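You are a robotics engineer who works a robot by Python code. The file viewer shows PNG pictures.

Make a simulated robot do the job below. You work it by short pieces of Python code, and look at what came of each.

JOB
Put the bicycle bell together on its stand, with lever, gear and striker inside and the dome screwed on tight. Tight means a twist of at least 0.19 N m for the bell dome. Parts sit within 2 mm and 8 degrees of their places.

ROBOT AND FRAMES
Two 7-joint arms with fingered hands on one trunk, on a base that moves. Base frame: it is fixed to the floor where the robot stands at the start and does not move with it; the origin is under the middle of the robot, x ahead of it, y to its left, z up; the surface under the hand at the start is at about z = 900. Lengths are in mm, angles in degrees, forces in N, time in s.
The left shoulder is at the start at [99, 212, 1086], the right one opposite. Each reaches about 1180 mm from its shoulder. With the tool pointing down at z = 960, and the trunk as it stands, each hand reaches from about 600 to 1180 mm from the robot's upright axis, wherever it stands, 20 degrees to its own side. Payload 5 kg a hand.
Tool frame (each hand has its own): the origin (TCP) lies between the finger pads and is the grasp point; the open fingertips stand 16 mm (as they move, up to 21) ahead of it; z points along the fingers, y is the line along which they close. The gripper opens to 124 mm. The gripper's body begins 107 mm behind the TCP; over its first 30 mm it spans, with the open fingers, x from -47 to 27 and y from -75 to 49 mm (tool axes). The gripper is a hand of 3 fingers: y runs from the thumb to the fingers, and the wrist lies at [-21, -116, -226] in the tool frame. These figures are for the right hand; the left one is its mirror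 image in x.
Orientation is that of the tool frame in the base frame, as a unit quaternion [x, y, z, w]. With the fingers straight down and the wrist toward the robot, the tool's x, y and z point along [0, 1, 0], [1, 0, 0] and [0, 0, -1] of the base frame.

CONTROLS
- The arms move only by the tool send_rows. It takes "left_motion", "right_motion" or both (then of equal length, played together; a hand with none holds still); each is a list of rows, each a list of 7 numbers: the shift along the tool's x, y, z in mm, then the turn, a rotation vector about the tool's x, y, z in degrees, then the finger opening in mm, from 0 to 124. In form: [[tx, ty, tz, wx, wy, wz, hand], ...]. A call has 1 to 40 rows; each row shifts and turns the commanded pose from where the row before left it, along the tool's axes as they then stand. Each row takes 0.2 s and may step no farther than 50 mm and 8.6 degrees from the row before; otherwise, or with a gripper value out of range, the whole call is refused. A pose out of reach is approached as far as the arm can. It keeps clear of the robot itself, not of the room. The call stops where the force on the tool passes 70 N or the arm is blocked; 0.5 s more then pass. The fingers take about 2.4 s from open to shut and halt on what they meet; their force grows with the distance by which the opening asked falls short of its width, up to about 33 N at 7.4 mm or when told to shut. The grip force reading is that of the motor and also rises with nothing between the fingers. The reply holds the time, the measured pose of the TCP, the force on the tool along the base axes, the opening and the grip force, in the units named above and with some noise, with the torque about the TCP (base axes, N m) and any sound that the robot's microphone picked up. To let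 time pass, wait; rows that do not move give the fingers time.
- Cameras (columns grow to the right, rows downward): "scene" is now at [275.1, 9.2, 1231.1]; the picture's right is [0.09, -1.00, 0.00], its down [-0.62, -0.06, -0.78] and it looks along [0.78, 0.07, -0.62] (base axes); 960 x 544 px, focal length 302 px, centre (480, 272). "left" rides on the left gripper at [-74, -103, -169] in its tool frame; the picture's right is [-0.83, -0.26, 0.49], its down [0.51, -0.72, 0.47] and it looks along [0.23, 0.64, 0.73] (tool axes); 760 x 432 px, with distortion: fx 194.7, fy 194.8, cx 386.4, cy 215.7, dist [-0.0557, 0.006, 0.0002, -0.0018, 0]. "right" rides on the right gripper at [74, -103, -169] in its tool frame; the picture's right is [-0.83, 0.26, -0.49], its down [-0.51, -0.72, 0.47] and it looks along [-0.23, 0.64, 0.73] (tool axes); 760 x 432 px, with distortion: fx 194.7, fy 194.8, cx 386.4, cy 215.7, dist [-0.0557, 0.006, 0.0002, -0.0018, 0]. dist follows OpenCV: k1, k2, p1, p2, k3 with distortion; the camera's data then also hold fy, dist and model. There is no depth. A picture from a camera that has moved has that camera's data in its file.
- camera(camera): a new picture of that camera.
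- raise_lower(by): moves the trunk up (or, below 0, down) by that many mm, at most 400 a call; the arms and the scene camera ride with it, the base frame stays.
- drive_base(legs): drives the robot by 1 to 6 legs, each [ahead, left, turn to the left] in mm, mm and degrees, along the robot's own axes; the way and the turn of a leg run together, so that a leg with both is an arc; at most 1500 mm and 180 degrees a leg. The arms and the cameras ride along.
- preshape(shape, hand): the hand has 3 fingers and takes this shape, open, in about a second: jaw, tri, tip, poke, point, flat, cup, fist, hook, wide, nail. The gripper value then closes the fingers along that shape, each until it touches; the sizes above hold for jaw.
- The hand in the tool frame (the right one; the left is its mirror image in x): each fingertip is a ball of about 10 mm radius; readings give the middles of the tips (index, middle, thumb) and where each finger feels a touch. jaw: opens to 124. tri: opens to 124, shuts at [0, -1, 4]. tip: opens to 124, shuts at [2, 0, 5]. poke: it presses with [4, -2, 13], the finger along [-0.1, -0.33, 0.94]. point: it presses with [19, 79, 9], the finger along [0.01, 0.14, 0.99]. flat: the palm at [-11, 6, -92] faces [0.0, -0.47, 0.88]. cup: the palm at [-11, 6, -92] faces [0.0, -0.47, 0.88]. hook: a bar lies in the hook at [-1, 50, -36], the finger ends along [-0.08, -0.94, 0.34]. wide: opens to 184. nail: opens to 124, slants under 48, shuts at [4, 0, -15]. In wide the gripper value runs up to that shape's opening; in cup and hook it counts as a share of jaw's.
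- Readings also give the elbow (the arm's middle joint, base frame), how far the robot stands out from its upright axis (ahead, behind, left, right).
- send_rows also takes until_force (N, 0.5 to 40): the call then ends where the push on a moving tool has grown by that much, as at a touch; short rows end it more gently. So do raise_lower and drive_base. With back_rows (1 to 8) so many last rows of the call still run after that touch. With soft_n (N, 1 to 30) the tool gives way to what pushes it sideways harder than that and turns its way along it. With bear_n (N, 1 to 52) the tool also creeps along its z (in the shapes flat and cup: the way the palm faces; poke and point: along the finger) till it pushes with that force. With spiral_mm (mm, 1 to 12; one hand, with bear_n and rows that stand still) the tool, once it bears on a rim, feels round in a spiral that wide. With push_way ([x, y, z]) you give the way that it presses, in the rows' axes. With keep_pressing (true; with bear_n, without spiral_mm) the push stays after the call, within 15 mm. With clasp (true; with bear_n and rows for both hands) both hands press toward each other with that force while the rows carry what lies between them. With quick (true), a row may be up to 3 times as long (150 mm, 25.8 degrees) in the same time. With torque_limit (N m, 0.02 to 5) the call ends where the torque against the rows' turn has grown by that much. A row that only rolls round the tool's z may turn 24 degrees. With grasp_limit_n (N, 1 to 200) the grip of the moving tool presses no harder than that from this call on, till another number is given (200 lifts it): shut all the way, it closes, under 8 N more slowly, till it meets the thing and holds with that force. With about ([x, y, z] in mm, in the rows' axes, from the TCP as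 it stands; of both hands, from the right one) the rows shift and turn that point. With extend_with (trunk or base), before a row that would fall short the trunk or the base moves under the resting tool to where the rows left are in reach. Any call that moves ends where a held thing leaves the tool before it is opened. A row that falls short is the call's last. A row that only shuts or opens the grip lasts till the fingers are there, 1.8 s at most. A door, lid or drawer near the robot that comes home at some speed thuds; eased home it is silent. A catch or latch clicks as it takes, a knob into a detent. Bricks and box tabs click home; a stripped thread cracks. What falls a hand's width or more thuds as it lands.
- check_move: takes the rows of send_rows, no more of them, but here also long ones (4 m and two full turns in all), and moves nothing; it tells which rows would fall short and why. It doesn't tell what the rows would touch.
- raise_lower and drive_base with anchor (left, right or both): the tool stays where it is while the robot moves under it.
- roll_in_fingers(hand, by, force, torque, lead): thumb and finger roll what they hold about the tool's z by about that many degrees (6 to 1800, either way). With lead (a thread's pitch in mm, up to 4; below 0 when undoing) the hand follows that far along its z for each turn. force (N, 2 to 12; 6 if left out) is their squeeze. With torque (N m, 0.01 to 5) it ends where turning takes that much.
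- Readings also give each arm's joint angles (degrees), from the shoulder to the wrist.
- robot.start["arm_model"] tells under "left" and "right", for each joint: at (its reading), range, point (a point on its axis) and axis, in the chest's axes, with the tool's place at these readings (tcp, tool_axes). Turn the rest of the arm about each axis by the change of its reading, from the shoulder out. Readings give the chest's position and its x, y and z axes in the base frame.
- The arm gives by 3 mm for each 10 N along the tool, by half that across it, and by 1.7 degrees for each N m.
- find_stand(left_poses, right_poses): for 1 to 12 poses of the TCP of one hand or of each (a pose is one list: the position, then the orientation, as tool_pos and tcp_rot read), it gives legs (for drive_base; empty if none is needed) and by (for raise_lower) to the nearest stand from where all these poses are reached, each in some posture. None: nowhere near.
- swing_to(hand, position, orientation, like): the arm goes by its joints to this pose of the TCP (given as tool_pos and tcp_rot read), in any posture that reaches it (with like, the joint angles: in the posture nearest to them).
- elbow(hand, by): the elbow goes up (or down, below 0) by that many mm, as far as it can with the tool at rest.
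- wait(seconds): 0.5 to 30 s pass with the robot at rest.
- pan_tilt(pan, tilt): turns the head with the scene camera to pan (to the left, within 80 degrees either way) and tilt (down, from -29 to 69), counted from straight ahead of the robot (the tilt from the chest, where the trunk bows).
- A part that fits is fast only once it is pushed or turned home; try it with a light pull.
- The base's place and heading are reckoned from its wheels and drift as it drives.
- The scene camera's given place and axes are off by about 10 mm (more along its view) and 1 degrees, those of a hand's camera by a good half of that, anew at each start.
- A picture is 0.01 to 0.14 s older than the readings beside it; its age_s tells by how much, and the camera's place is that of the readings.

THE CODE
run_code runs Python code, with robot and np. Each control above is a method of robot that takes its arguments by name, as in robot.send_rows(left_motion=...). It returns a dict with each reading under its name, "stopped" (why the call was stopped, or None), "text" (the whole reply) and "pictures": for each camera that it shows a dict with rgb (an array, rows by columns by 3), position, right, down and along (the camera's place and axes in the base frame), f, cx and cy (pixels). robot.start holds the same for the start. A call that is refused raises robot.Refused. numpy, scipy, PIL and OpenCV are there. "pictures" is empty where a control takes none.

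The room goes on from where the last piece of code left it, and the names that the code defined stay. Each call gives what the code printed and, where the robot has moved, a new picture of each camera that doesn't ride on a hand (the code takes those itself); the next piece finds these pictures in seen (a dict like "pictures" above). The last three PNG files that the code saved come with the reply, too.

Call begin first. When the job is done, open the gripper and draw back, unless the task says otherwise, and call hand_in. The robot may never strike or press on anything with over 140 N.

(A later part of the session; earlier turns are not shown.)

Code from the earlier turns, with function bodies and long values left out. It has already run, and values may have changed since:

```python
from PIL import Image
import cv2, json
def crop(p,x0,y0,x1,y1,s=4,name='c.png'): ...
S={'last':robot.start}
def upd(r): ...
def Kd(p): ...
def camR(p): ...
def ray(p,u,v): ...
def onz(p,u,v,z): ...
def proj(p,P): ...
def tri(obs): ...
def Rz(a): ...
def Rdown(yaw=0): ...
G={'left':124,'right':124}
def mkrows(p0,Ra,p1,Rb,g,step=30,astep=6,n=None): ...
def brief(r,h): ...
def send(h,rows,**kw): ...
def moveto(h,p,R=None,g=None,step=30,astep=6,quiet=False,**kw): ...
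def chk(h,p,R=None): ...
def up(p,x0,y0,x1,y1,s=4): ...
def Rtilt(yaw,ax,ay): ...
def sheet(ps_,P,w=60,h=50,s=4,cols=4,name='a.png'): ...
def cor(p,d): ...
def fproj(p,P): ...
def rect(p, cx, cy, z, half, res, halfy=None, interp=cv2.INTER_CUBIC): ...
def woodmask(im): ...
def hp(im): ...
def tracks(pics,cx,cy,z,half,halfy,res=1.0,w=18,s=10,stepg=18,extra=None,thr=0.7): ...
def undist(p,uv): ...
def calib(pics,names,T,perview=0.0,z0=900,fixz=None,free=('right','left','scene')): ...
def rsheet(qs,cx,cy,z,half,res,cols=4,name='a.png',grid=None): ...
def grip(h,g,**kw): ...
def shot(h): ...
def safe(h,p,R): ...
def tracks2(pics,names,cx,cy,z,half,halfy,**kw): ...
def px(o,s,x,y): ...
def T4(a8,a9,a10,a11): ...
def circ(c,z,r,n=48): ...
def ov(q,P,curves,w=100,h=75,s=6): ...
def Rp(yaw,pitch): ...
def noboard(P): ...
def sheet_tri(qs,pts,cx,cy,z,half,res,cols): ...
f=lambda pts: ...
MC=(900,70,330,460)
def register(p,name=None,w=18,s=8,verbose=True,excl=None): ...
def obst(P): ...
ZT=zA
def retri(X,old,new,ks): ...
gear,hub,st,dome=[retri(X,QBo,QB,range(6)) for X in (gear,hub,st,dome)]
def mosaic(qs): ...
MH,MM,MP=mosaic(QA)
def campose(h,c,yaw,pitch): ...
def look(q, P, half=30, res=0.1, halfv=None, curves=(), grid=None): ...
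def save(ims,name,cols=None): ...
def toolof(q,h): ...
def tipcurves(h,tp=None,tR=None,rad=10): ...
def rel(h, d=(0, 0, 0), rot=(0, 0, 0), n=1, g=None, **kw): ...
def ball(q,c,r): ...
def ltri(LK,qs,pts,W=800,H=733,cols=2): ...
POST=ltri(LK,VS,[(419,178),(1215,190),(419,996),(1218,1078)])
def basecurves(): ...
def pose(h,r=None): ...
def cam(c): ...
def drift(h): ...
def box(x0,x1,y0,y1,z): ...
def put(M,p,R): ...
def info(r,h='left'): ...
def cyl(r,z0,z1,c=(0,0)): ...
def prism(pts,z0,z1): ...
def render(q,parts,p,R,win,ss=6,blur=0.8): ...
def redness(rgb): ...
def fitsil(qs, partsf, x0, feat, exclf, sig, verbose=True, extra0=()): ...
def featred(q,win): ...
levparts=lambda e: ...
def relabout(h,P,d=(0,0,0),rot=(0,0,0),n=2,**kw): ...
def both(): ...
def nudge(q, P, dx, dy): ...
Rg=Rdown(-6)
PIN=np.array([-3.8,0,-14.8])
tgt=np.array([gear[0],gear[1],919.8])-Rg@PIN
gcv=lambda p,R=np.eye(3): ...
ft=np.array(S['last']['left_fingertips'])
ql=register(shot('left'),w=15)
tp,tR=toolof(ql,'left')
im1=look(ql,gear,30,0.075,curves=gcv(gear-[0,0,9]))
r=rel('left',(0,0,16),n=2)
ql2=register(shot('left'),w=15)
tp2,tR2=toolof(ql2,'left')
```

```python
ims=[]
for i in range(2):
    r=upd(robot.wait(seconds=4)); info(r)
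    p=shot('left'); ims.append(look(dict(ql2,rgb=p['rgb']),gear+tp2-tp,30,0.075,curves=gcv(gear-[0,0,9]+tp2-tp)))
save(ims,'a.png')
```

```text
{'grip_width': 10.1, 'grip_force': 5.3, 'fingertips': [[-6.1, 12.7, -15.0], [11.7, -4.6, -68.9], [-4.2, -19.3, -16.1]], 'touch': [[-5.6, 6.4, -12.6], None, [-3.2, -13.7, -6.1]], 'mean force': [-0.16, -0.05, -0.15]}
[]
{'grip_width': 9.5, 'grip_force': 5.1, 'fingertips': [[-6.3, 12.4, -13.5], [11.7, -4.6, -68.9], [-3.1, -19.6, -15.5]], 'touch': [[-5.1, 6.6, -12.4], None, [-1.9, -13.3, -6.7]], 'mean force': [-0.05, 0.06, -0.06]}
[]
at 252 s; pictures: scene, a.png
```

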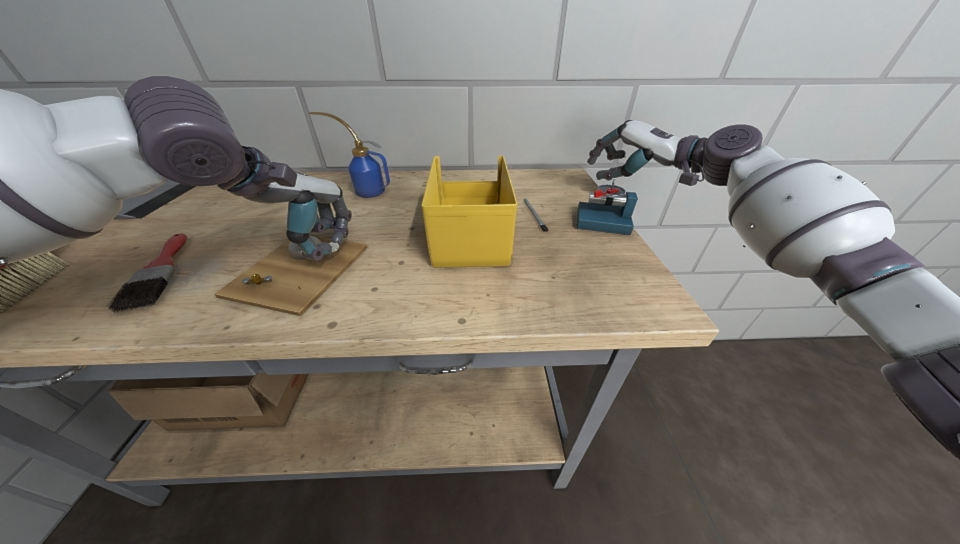

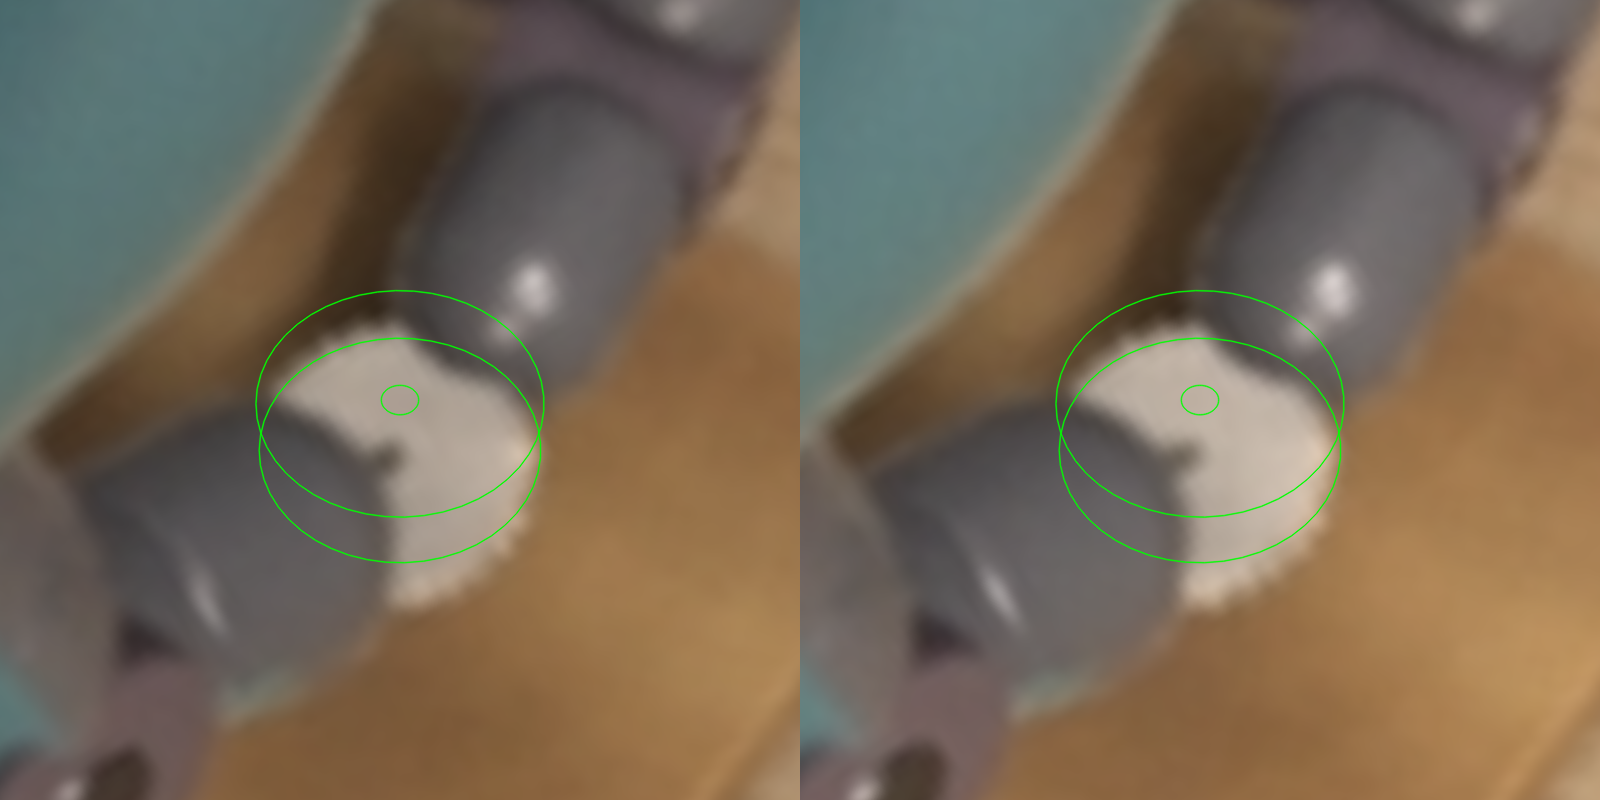

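```python
moveto('left',[780,226,1075],Rg,step=18)
r=moveto('left',[850,-60,1085],Rg,step=20); info(r)
r=moveto('left',[955,-295,1065],Rg,step=20); info(r)
r=moveto('left',[972,-309,1010],Rg,step=12); info(r); print(r['left_elbow'],r['left_joint angles'])
qr,ql=both(); qr=nudge(qr,POST,0.3,0); tp,tR=toolof(ql,'left'); print(tp)
C=tp+tR@[-4,-3,-8]
LK=[look(qr,C-[0,0,15],40,0.09,40,curves=basecurves()),look(ql,C,30,0.0675,30)]
save(LK,'a.png')
```

```text
left pos [ 780.98  226.61 1075.8 ] yaw -5.8 z [ 0. -0. -1.] F [0.9, -0.7, -0.6] T [-0.06, 0.0, 0.01] w 9.5 gf 5.1 stop None
left pos [ 850.37  -61.53 1084.9 ] yaw -6.1 z [ 0.  0. -1.] F [-0.4, -0.5, -0.3] T [-0.04, 0.03, 0.01] w 9.1 gf 5.5 stop None
{'grip_width': 9.1, 'grip_force': 5.5, 'fingertips': [[-6.3, 12.4, -13.5], [11.7, -4.6, -68.9], [-2.3, -19.3, -15.6]], 'touch': [[-4.9, 5.8, -11.4], None, [-2.9, -12.0, -5.8]], 'mean force': None}
["left joints allow a turn about the tool's z of: [190.0, -140.0]"]
left pos [ 954.34 -292.93 1063.5 ] yaw -6.1 z [-0.  0. -1.] F [-0.1, 0.2, 1.0] T [-0.04, 0.01, 0.03] w 9.5 gf 5.0 stop None
{'grip_width': 9.5, 'grip_force': 5.0, 'fingertips': [[-6.3, 12.4, -13.5], [11.7, -4.6, -68.9], [-2.8, -18.8, -16.1]], 'touch': [[-5.0, 6.3, -11.8], None, [-2.7, -11.6, -5.9]], 'mean force': None}
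["left joints allow a turn about the tool's z of: [100.0, -70.0]"]
left pos [ 972.5  -308.97 1009.7 ] yaw -5.7 z [-0.   -0.01 -1.  ] F [-0.4, 0.0, -0.1] T [-0.05, 0.01, -0.01] w 9.5 gf 5.4 stop None
{'grip_width': 9.5, 'grip_force': 5.4, 'fingertips': [[-6.3, 12.4, -13.5], [11.7, -4.6, -68.9], [-2.8, -18.8, -16.1]], 'touch': [[-5.4, 6.1, -12.0], None, [-2.3, -12.2, -5.8]], 'mean force': None}
["left joints allow a turn about the tool's z of: [90.0, -70.0]"]
[639.7, 101.1, 1188.3] [136.7, 2.3, -89.1, 66.2, 67.9, -76.4, 61.0]
reg right 73 err 0.12 shift [ 0.95  0.16 -0.23] [0.09 0.   0.01]
reg left 8 err 0.24 shift [ 0.38  0.21 -0.17] [-0.   -0.01 -0.02]
[ 971.12 -309.13 1011.43]
at 264 s; pictures: scene, a.png
```

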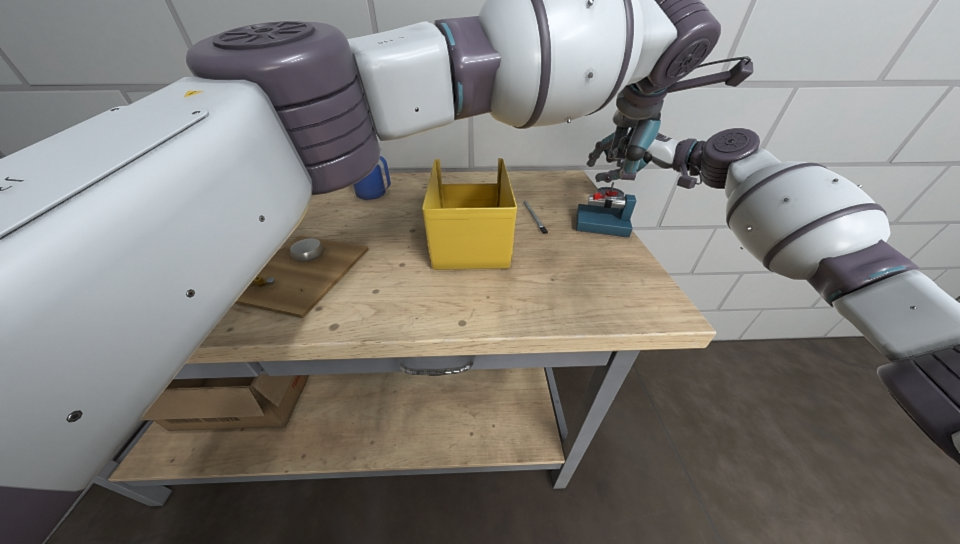

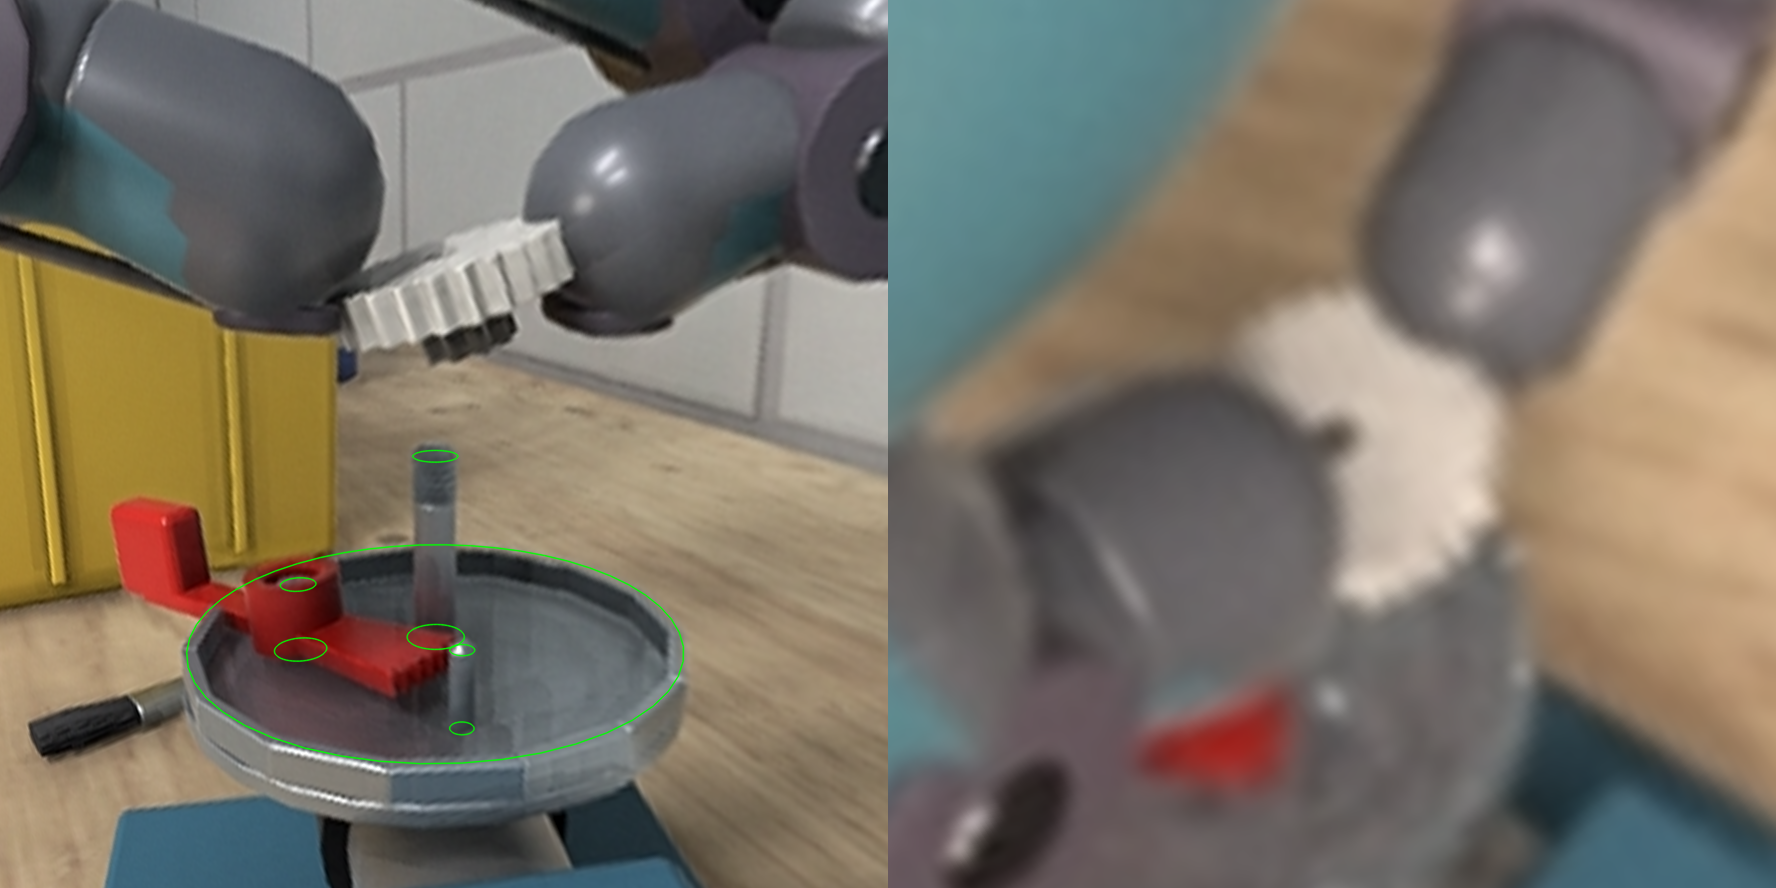

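```python
moveto('left',[955,-295,1075],Rg,step=18)
moveto('left',[850,-60,1085],Rg,step=22)
moveto('left',[778,228,1070],Rg,step=22)
moveto('left',[778,228,916],Rg,step=18)
r=rel('left',(0,0,-11),n=14,until_force=1.2); info(r)
ql=register(shot('left'),w=15); tp,tR=toolof(ql,'left'); print('true',tp); info(S['last'])
save([look(ql,gear,30,0.075,curves=gcv(gear-[0,0,9]))],'a.png')
```

```text
left pos [ 953.06 -296.94 1075.  ] yaw -6.1 z [-0.  0. -1.] F [-0.2, 0.2, -0.3] T [0.01, 0.02, 0.0] w 9.5 gf 5.0 stop None
left pos [ 851.76  -60.12 1083.6 ] yaw -6.3 z [ 0. -0. -1.] F [0.2, 0.3, -0.2] T [0.0, -0.02, 0.03] w 9.5 gf 4.9 stop None
left pos [ 775.96  229.29 1069.3 ] yaw -5.9 z [ 0. -0. -1.] F [-0.3, -0.9, -0.8] T [0.02, -0.04, 0.0] w 9.5 gf 4.8 stop None
left pos [778.37 227.4  917.6 ] yaw -5.8 z [ 0.  0. -1.] F [-0.6, -1.1, -0.9] T [0.0, 0.01, 0.01] w 9.4 gf 4.9 stop None
left pos [777.37 228.1  907.2 ] yaw -5.8 z [ 0.  0. -1.] F [-0.4, 0.3, 0.4] T [0.03, -0.03, 0.03] w 9.5 gf 5.3 stop stopped in row 14 (left hand): the force on the tool changed by as much as was asked; the commanded pose now lies on the row's line, as far along as the tool got
{'grip_width': 9.5, 'grip_force': 5.3, 'fingertips': [[-6.3, 12.4, -13.5], [11.7, -4.6, -68.9], [-2.8, -18.8, -16.1]], 'touch': [[-4.8, 6.3, -12.3], None, [-3.5, -12.0, -5.6]], 'mean force': None}
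["left joints allow a turn about the tool's z of: [210.0, -130.0]"]
reg left 226 err 0.16 shift [-0.31  0.31  0.44] [-0.06  0.03 -0.  ]
true [777.67 227.77 908.17]
{'grip_width': 9.5, 'grip_force': 4.7, 'fingertips': [[-6.3, 12.4, -13.5], [11.7, -4.6, -68.9], [-2.8, -18.8, -16.1]], 'touch': [[-4.9, 6.3, -12.8], None, [-3.0, -11.5, -6.0]], 'mean force': [0.11, 0.02, 0.11]}
[]
at 277 s; pictures: scene, a.png
```

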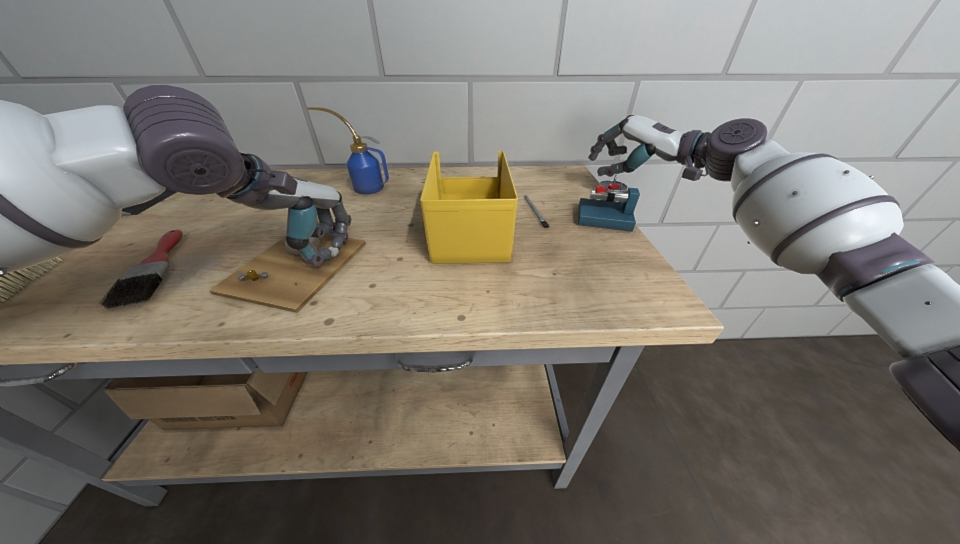

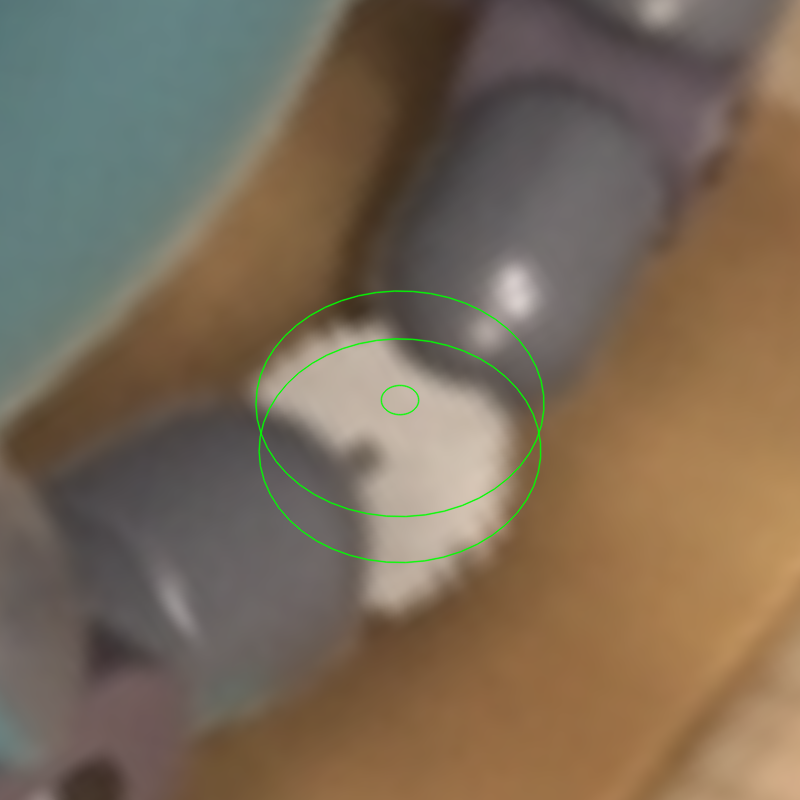

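```python
rel('left',(0,0,-0.5),n=1)
G['left']=30
r=send('left',[[0,0,0,0,0,0,g] for g in (8,11,14,17,20,23,26,30,30,30)]); info(r)
ql=register(shot('left'),w=15); tp,tR=toolof(ql,'left'); print('true',tp); info(S['last'])
def darkspot(q,P,rad=4,res=0.1):
    im,ok,X=rect(q,P[0],P[1],P[2],rad,res); g=cv2.GaussianBlur(im.astype(np.float32).mean(-1),(0,0),3)
    w=np.clip(np.percentile(g,60)-g,0,None); w=np.clip(w-0.4*w.max(),0,None)
    return (X*w[...,None]).sum((0,1))/w.sum()
g2=darkspot(ql,gear+[-4,0,0],5); g2=darkspot(ql,g2,3); print(g2)
save([look(ql,g2,30,0.075,curves=gcv(g2-[0,0,9]))],'a.png')
```

```text
left pos [777.47 228.1  907.2 ] yaw -5.8 z [ 0.  0. -1.] F [0.1, 0.8, 0.6] T [0.01, 0.0, 0.01] w 9.5 gf 5.0 stop None
{'grip_width': 29.4, 'grip_force': 0.0, 'fingertips': [[-5.3, 24.7, -14.5], [11.9, -4.8, -56.7], [-3.5, -23.7, -15.3]], 'touch': None, 'mean force': [0.04, 0.01, -0.01]}
["left joints allow a turn about the tool's z of: [210.0, -130.0]"]
reg left 216 err 0.15 shift [-0.28  0.31  0.41] [-0.06  0.03 -0.  ]
true [777.71 227.78 908.05]
{'grip_width': 29.4, 'grip_force': 0.0, 'fingertips': [[-5.3, 24.7, -14.5], [11.9, -4.8, -56.7], [-3.5, -23.7, -15.3]], 'touch': None, 'mean force': [-0.52, 0.11, 0.09]}
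[]
[775.5  223.22 917.81]
at 281 s; pictures: scene, a.png
```

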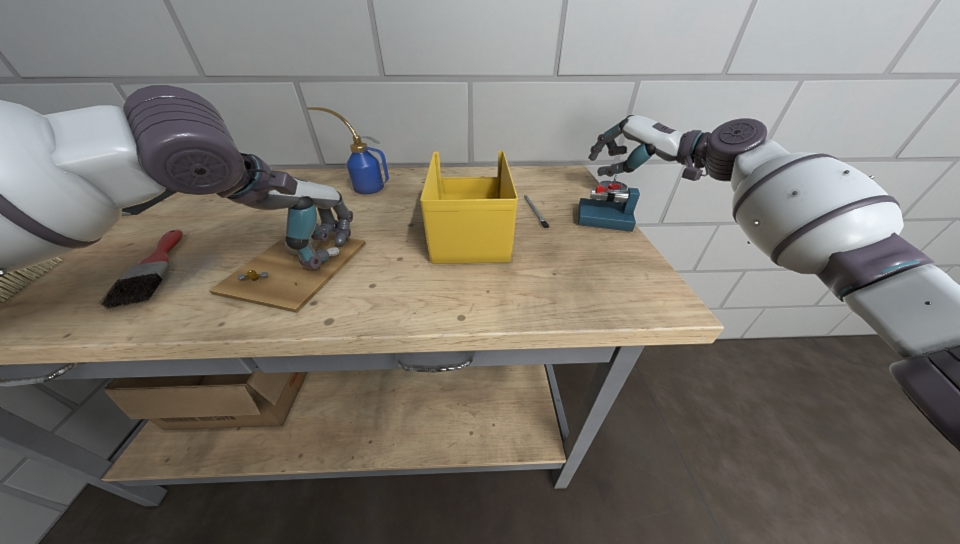

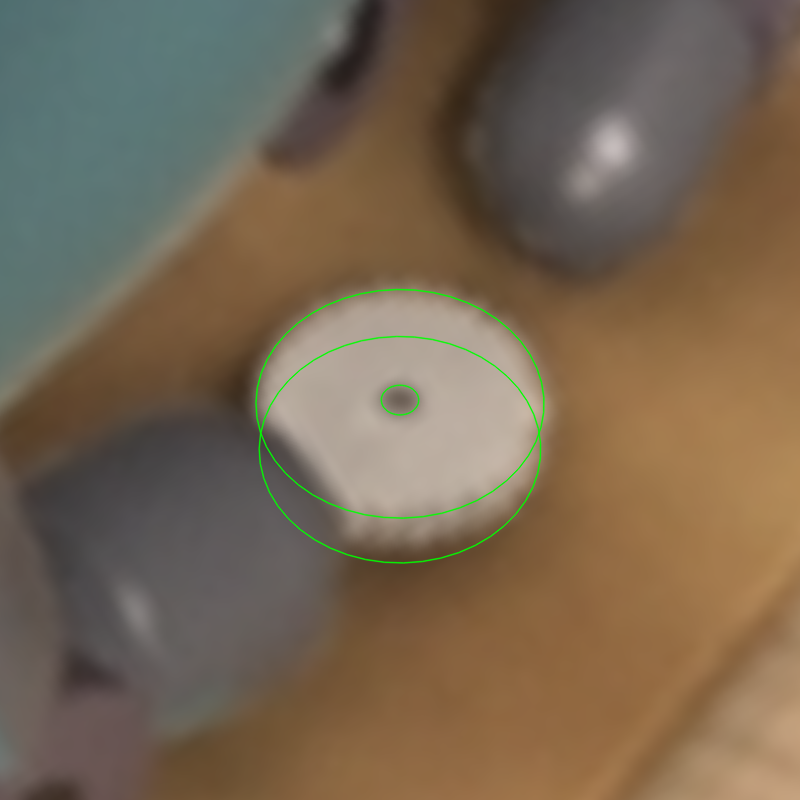

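```python
rel('left',(-0.3,-0.7,2.7),n=2)
ql=register(shot('left'),w=15); tp,tR=toolof(ql,'left'); print('true',tp,tp+tR@[-4,-1.5,0],g2)
```

```text
left pos [777.98 226.3  909.  ] yaw -5.8 z [ 0.  0. -1.] F [-0.9, 0.3, -1.0] T [-0.02, 0.01, 0.02] w 29.4 gf 0.1 stop None
reg left 223 err 0.15 shift [1.07 0.46 1.2 ] [-0.03 -0.04  0.12]
true [777.83 226.8  910.05] [775.94 222.97 910.04] [775.5  223.22 917.81]
at 282 s; pictures: scene
```

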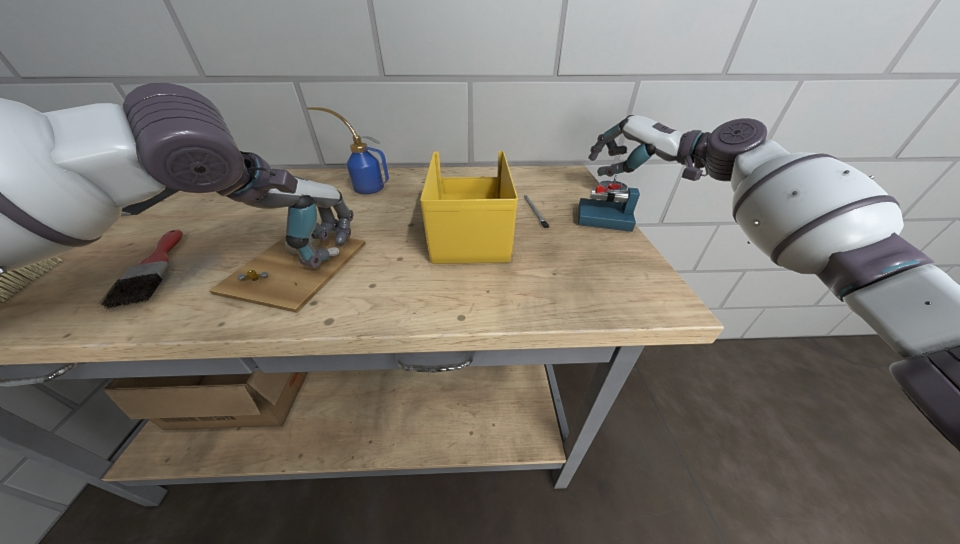

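```python
rel('left',(0,0.1,0.4),n=1)
G['left']=0
r=send('left',[[0,0,0,0,0,0,0]]*2,grasp_limit_n=4); brief(r,'left'); info(r)
ql=register(shot('left'),w=15); tp,tR=toolof(ql,'left'); print('true',tp); info(S['last'])
im1=look(ql,g2,30,0.075,curves=gcv(g2-[0,0,9]))
rel('left',(0,0,6),n=3); upd(robot.wait(seconds=2))
ql2=register(shot('left'),w=15); tp2,tR2=toolof(ql2,'left'); print('true',tp2); info(S['last'])
save([im1,look(ql2,g2+tp2-tp,30,0.075,curves=gcv(g2-[0,0,9]+tp2-tp))],'a.png')
```

```text
left pos [778.17 227.2  909.7 ] yaw -5.8 z [ 0.  0. -1.] F [-0.4, -0.2, 0.7] T [0.02, 0.01, -0.03] w 29.4 gf 0.1 stop None
left pos [778.17 227.1  909.8 ] yaw -5.8 z [ 0.  0. -1.] F [-0.4, -0.5, 0.8] T [-0.01, 0.03, 0.03] w 9.1 gf 3.6 stop None
{'grip_width': 9.1, 'grip_force': 3.6, 'fingertips': [[-6.4, 13.4, -14.0], [11.5, -4.6, -65.7], [-3.2, -19.4, -16.2]], 'touch': [[-5.8, 7.2, -5.5], None, [-7.3, -12.6, -5.6]], 'mean force': [0.01, -0.07, 0.47]}
["left joints allow a turn about the tool's z of: [210.0, -130.0]"]
reg left 226 err 0.15 shift [0.29 0.2  0.87] [-0.09  0.   -0.03]
true [777.78 226.78 911.21]
{'grip_width': 9.1, 'grip_force': 4.2, 'fingertips': [[-6.4, 13.4, -14.0], [11.5, -4.0, -67.1], [-3.2, -19.4, -16.2]], 'touch': [[-5.8, 6.5, -5.8], None, [-8.4, -13.2, -5.7]], 'mean force': [0.14, 0.08, 0.47]}
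[]
left pos [778.07 227.   916.3 ] yaw -5.8 z [ 0.  0. -1.] F [-0.1, 0.3, 0.3] T [0.02, 0.0, -0.01] w 9.0 gf 3.7 stop None
reg left 226 err 0.15 shift [-0.29 -0.57  0.55] [-0.04 -0.07  0.07]
true [777.59 226.97 916.77]
{'grip_width': 9.0, 'grip_force': 4.2, 'fingertips': [[-6.4, 13.4, -14.0], [11.5, -4.0, -67.1], [-3.2, -19.4, -16.2]], 'touch': [[-6.4, 7.1, -5.7], None, [-7.8, -13.3, -6.7]], 'mean force': [0.1, 0.24, 0.17]}
[]
at 288 s; pictures: scene, a.png
```

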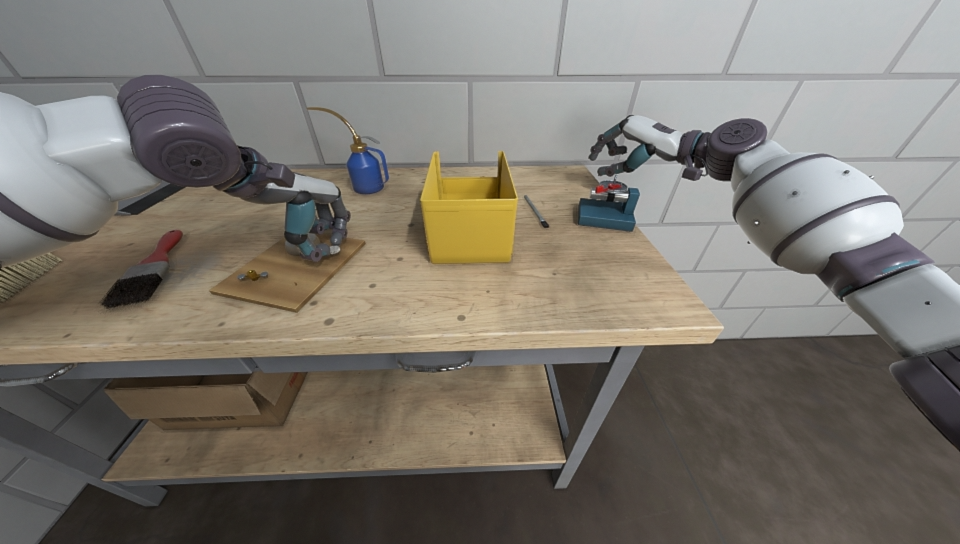

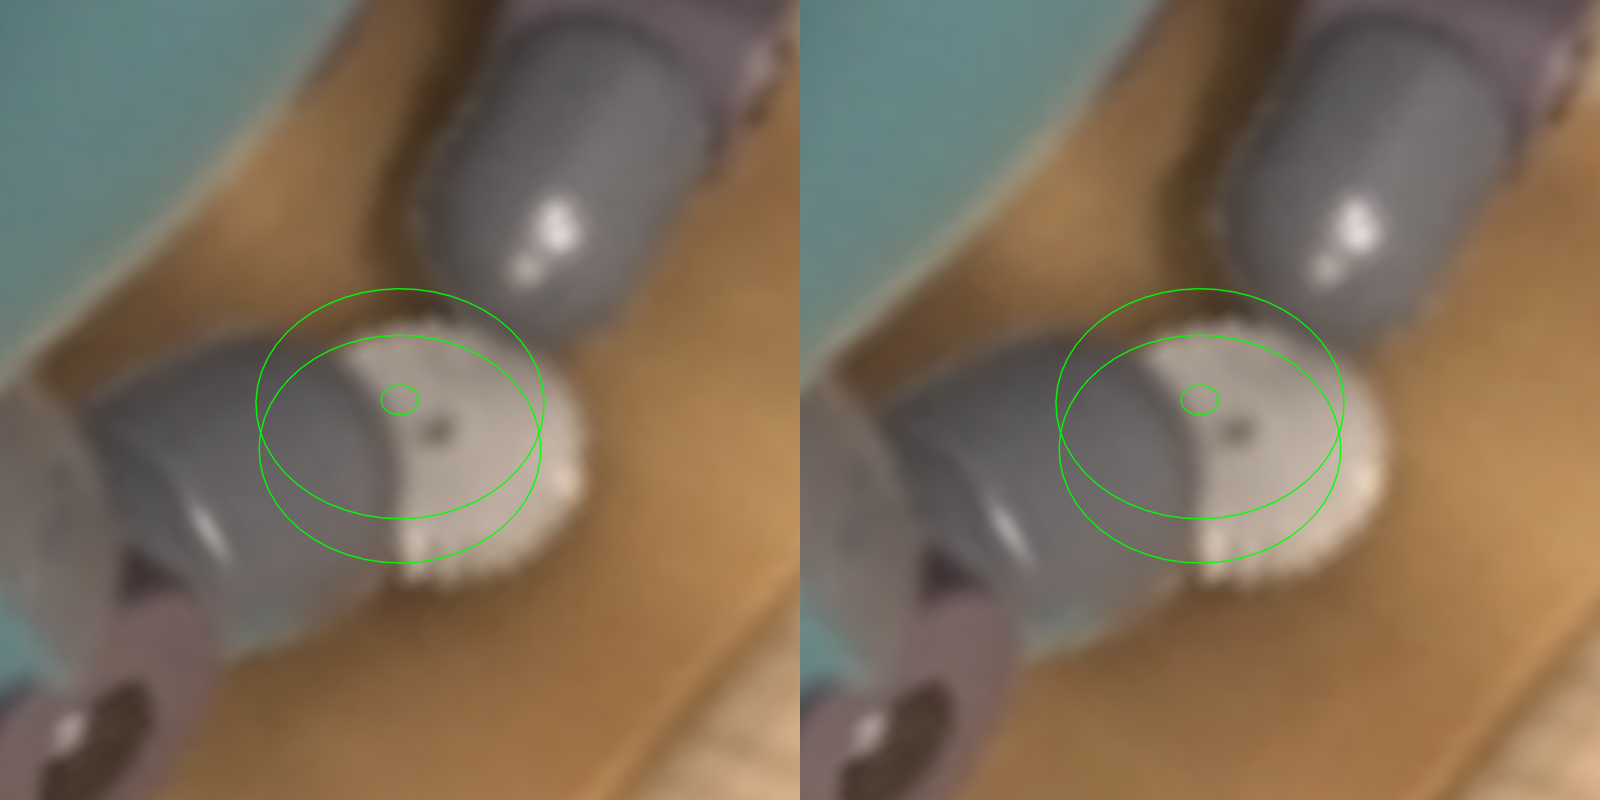

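```python
def inhand(p,uv0=None):
    return darkspot(dict(ql2,rgb=p['rgb']),gh,3)
gh=darkspot(ql2,g2+tp2-tp+[0,-3.7,0],3); print(gh)
upd(robot.wait(seconds=6)); p=shot('left'); x=inhand(p); print(x); info(S['last'])
if np.linalg.norm(x-gh)<0.4:
    moveto('left',[778,227,1075],Rg,step=18); print(inhand(shot('left')))
    r=moveto('left',[850,-60,1085],Rg,step=20)
    r=moveto('left',[955,-295,1065],Rg,step=20)
    r=moveto('left',[972,-306,1015],Rg,step=12); info(r)
    qr,ql=both(); qr=nudge(qr,POST,0.3,0); tp,tR=toolof(ql,'left'); print(tp,inhand(ql))
    C=tp+tR@[-7,-3,-5]
    LK=[look(qr,C-[0,0,15],40,0.09,40,curves=basecurves()),look(ql,C-[0,0,15],40,0.09,40,curves=basecurves())]
    save(LK,'a.png')
```

```text
[773.74 220.16 923.37]
[772.05 222.13 923.37]
{'grip_width': 8.2, 'grip_force': 4.3, 'fingertips': [[-5.3, 14.4, -12.6], [11.5, -4.0, -67.1], [-3.2, -19.4, -16.2]], 'touch': [[-6.4, 7.9, -5.4], None, [-5.9, -12.0, -6.1]], 'mean force': [0.09, -0.43, -0.12]}
[]
at 295 s; pictures: scene
```

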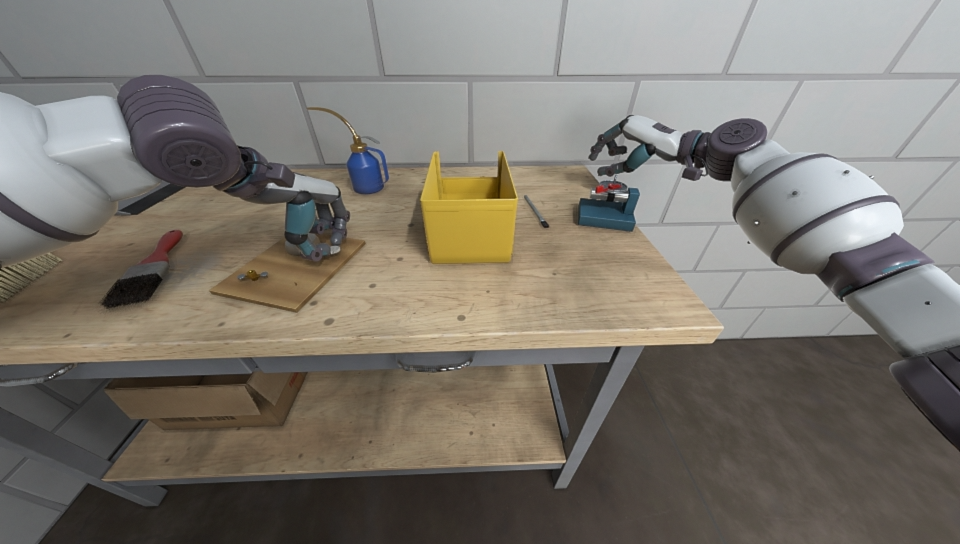

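```python
ims=[look(ql2,g2+tp2-tp,25,0.08,curves=gcv(gh-[0,0,9])),look(dict(ql2,rgb=p['rgb']),g2+tp2-tp,25,0.08,curves=gcv(gh-[0,0,9]))]
upd(robot.wait(seconds=5)); p2=shot('left'); info(S['last'])
ims.append(look(dict(ql2,rgb=p2['rgb']),g2+tp2-tp,25,0.08,curves=gcv(gh-[0,0,9])))
save(ims,'a.png')
```

```text
{'grip_width': 7.7, 'grip_force': 4.5, 'fingertips': [[-6.6, 13.5, -12.9], [11.5, -4.0, -67.1], [-3.2, -19.4, -16.2]], 'touch': [[-5.9, 7.3, -5.3], None, [-5.8, -13.3, -5.3]], 'mean force': [-0.01, 0.13, -0.04]}
[]
at 300 s; pictures: scene, a.png
```

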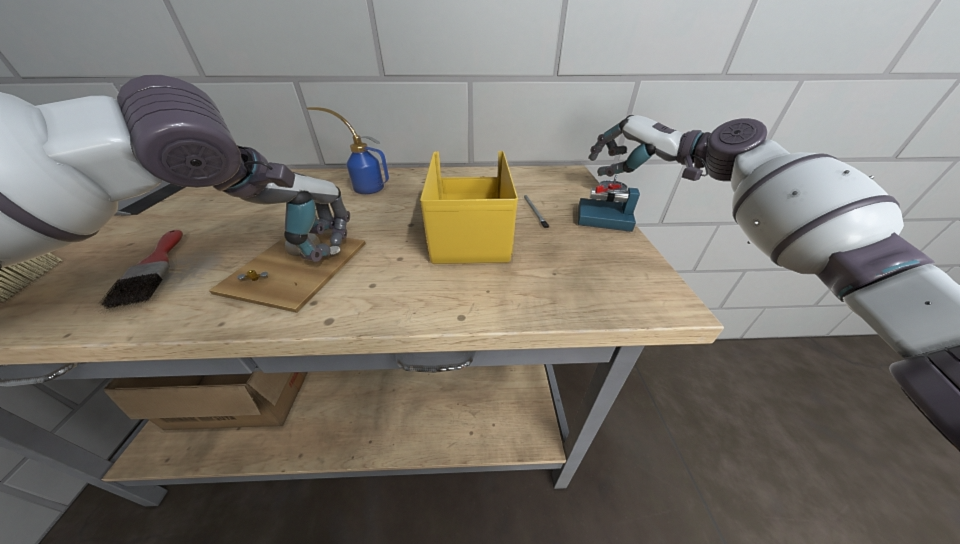

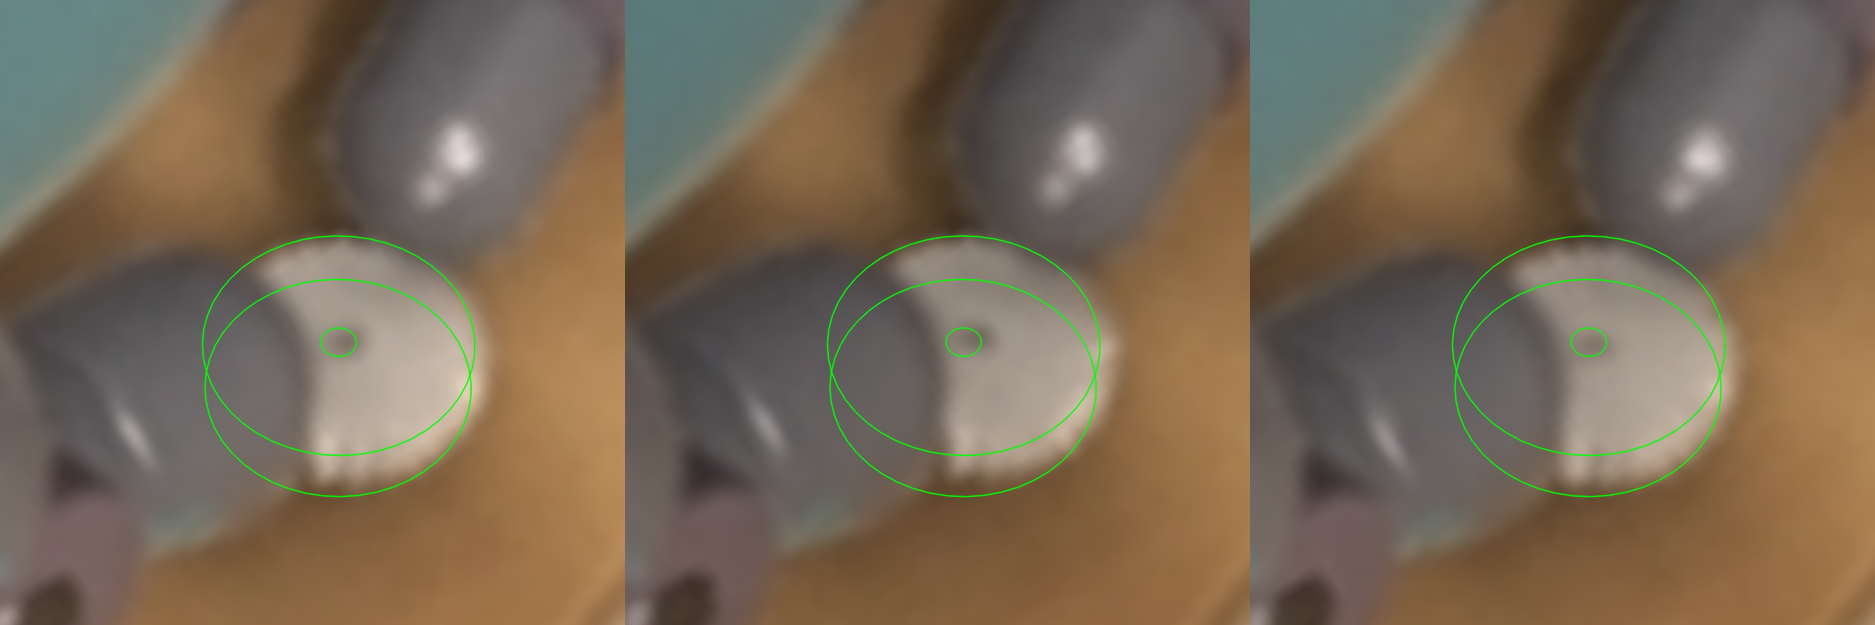

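```python
r=moveto('left',[778,227,1075],Rg,step=18); info(r)
if r.get('left_touch'):
    r=moveto('left',[850,-60,1085],Rg,step=20)
    r=moveto('left',[955,-295,1065],Rg,step=20)
    r=moveto('left',[972,-306,1012],Rg,step=12); info(r)
    qr,ql=both(); qr=nudge(qr,POST,0.3,0); tp,tR=toolof(ql,'left'); print(tp)
    C=tp+tR@[-7,-3,-5]
    LK=[look(qr,C-[0,0,15],40,0.09,40,curves=basecurves()),look(ql,C-[0,0,15],40,0.09,40,curves=basecurves())]
    save(LK,'a.png')
```

```text
left pos [ 776.28  225.8  1074.3 ] yaw -6.1 z [ 0. -0. -1.] F [-0.1, -0.2, -0.3] T [-0.01, -0.05, 0.0] w 7.7 gf 3.9 stop None
{'grip_width': 7.7, 'grip_force': 3.9, 'fingertips': [[-6.6, 13.5, -12.9], [11.5, -4.0, -67.1], [-3.3, -19.5, -15.9]], 'touch': [[-6.1, 6.7, -5.0], None, [-7.2, -13.0, -4.9]], 'mean force': None}
["left joints allow a turn about the tool's z of: [180.0, -110.0]"]
left pos [ 852.76  -58.92 1084.2 ] yaw -6.1 z [ 0. -0. -1.] F [-0.3, 0.8, 0.2] T [-0.03, 0.02, -0.03] w 7.7 gf 4.3 stop None
left pos [ 955.25 -294.23 1063.3 ] yaw -5.6 z [-0.    0.01 -1.  ] F [-0.4, 0.3, 0.1] T [-0.01, -0.01, -0.01] w 7.6 gf 4.4 stop None
left pos [ 971.49 -306.07 1012.7 ] yaw -6.3 z [-0. -0. -1.] F [0.3, -0.3, 0.0] T [-0.03, -0.02, 0.02] w 7.6 gf 3.5 stop None
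{'grip_width': 7.6, 'grip_force': 3.5, 'fingertips': [[-6.6, 13.5, -12.9], [11.5, -4.0, -67.1], [-3.3, -19.5, -15.9]], 'touch': [[-5.7, 6.9, -5.4], None, [-7.1, -12.9, -4.8]], 'mean force': None}
["left joints allow a turn about the tool's z of: [90.0, -70.0]"]
reg right 74 err 0.13 shift [ 1.48  0.64 -0.72] [ 0.13 -0.    0.02]
reg left 8 err 0.22 shift [-0.1   0.22  0.27] [-0.07 -0.11 -0.02]
[ 971.08 -305.   1012.85]
at 312 s; pictures: scene, a.png
```

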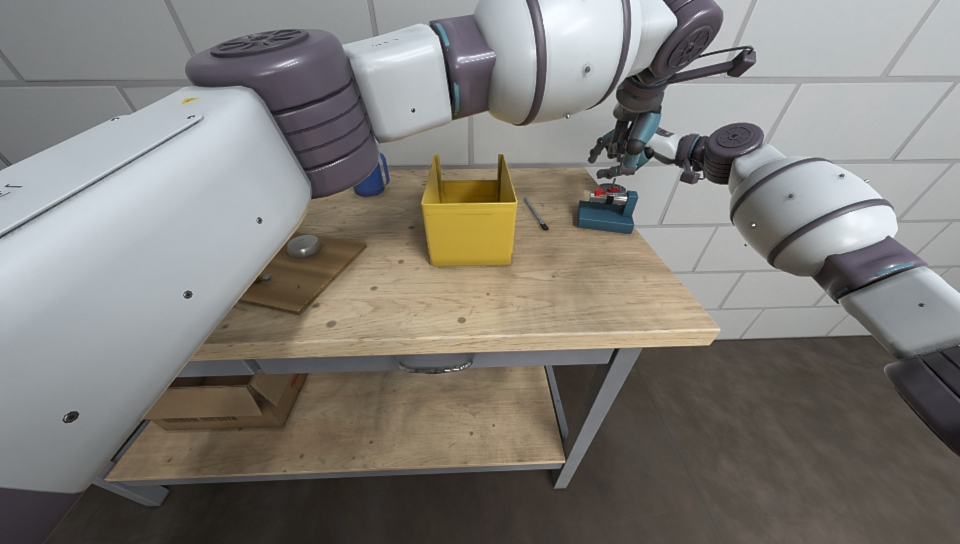

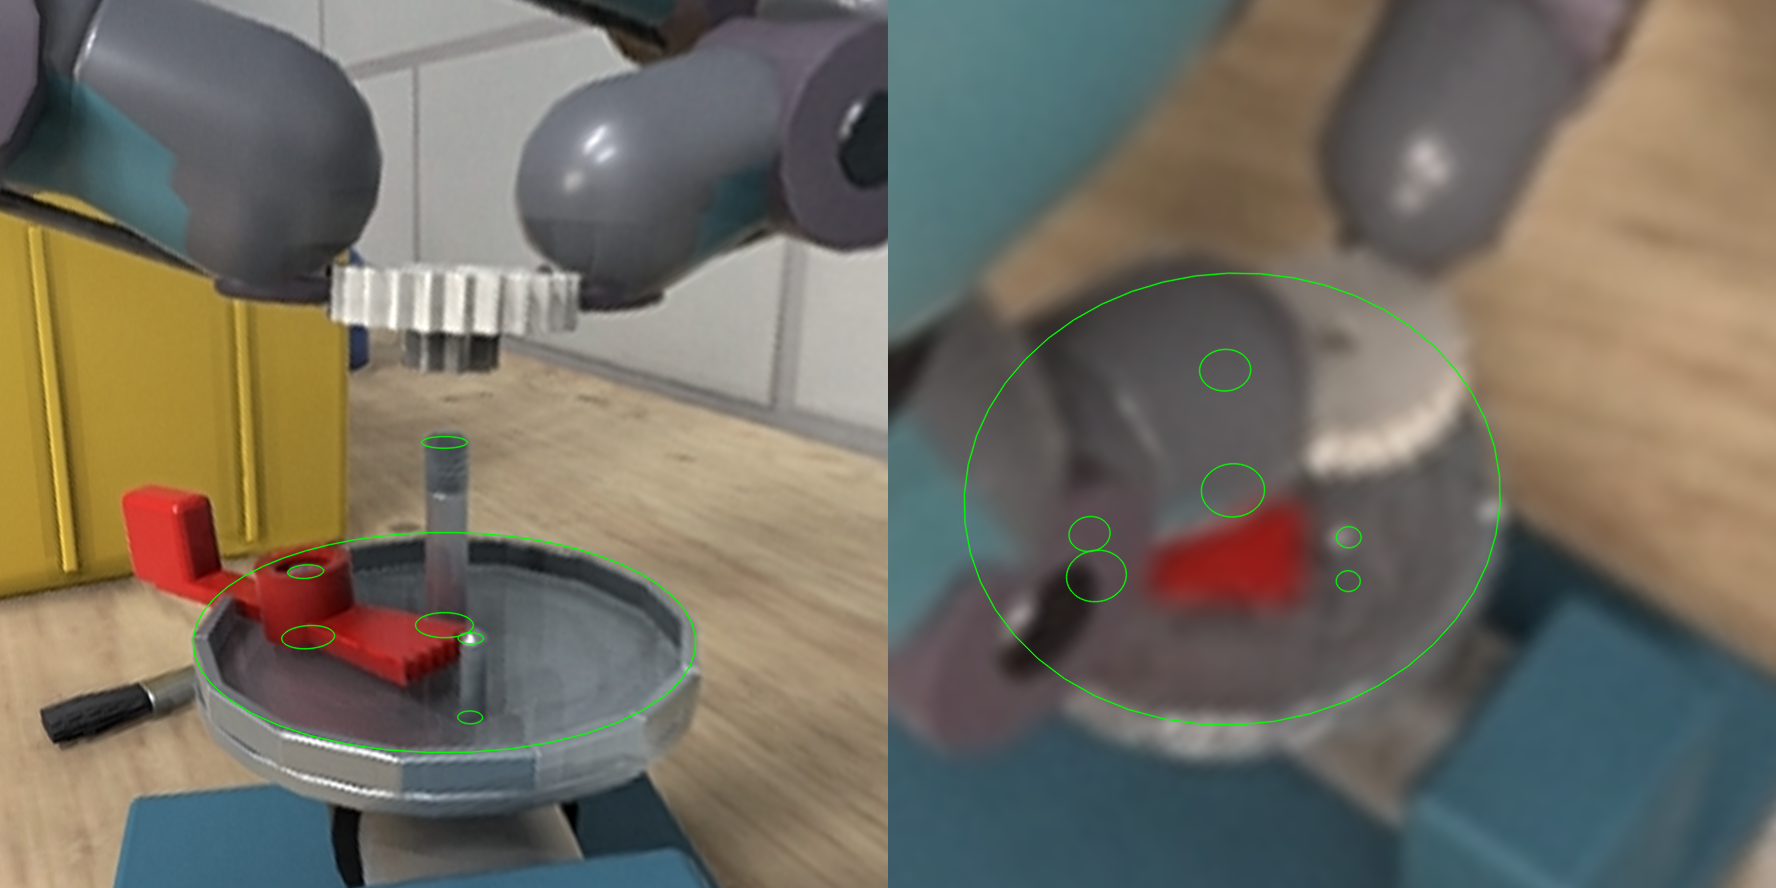

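```python
obst0=obst
def obst(P):
    x,y=P[...,0],P[...,1]
    return obst0(P)&~((x>905)&(x<1035)&(y<-232)&(y>-380))
def obst(P):
    x,y=P[...,0],P[...,1]
    m=noboard(P)
    m&=(x>660-(y+393)*0.1335+15)&(y>-393+(x-660)*0.12+12)&(x<1200-np.maximum(y,0)*0.13)
    m&=~((x>905)&(x<1080)&(y<-115)&(y>-185))
    m&=~((x>765)&(x<1060)&(y>-110)&(y<90))
    m&=~((y>440)&(x<800))
    m&=~((x>915)&(x<1032)&(y<-232)&(y>-380))
    return m
up(ql,0,0,760,432,2).save('a.png')
im,ok,P=rect(ql,MC[0],MC[1],ZT,MC[2],1.0,MC[3])
m=(woodmask(im)&ok&MM).astype(bool)
vis=im.copy(); vis[~m]//=3
Image.fromarray(vis).save('b.png')
q=register(shot('left'),w=9,s=5); print(toolof(q,'left')[0])
```

```text
reg left 23 err 0.15 shift [-0.19  0.43  0.09] [-0.03 -0.02  0.04]
[ 971.01 -305.09 1012.56]
at 312 s; pictures: scene, a.png, b.png
```

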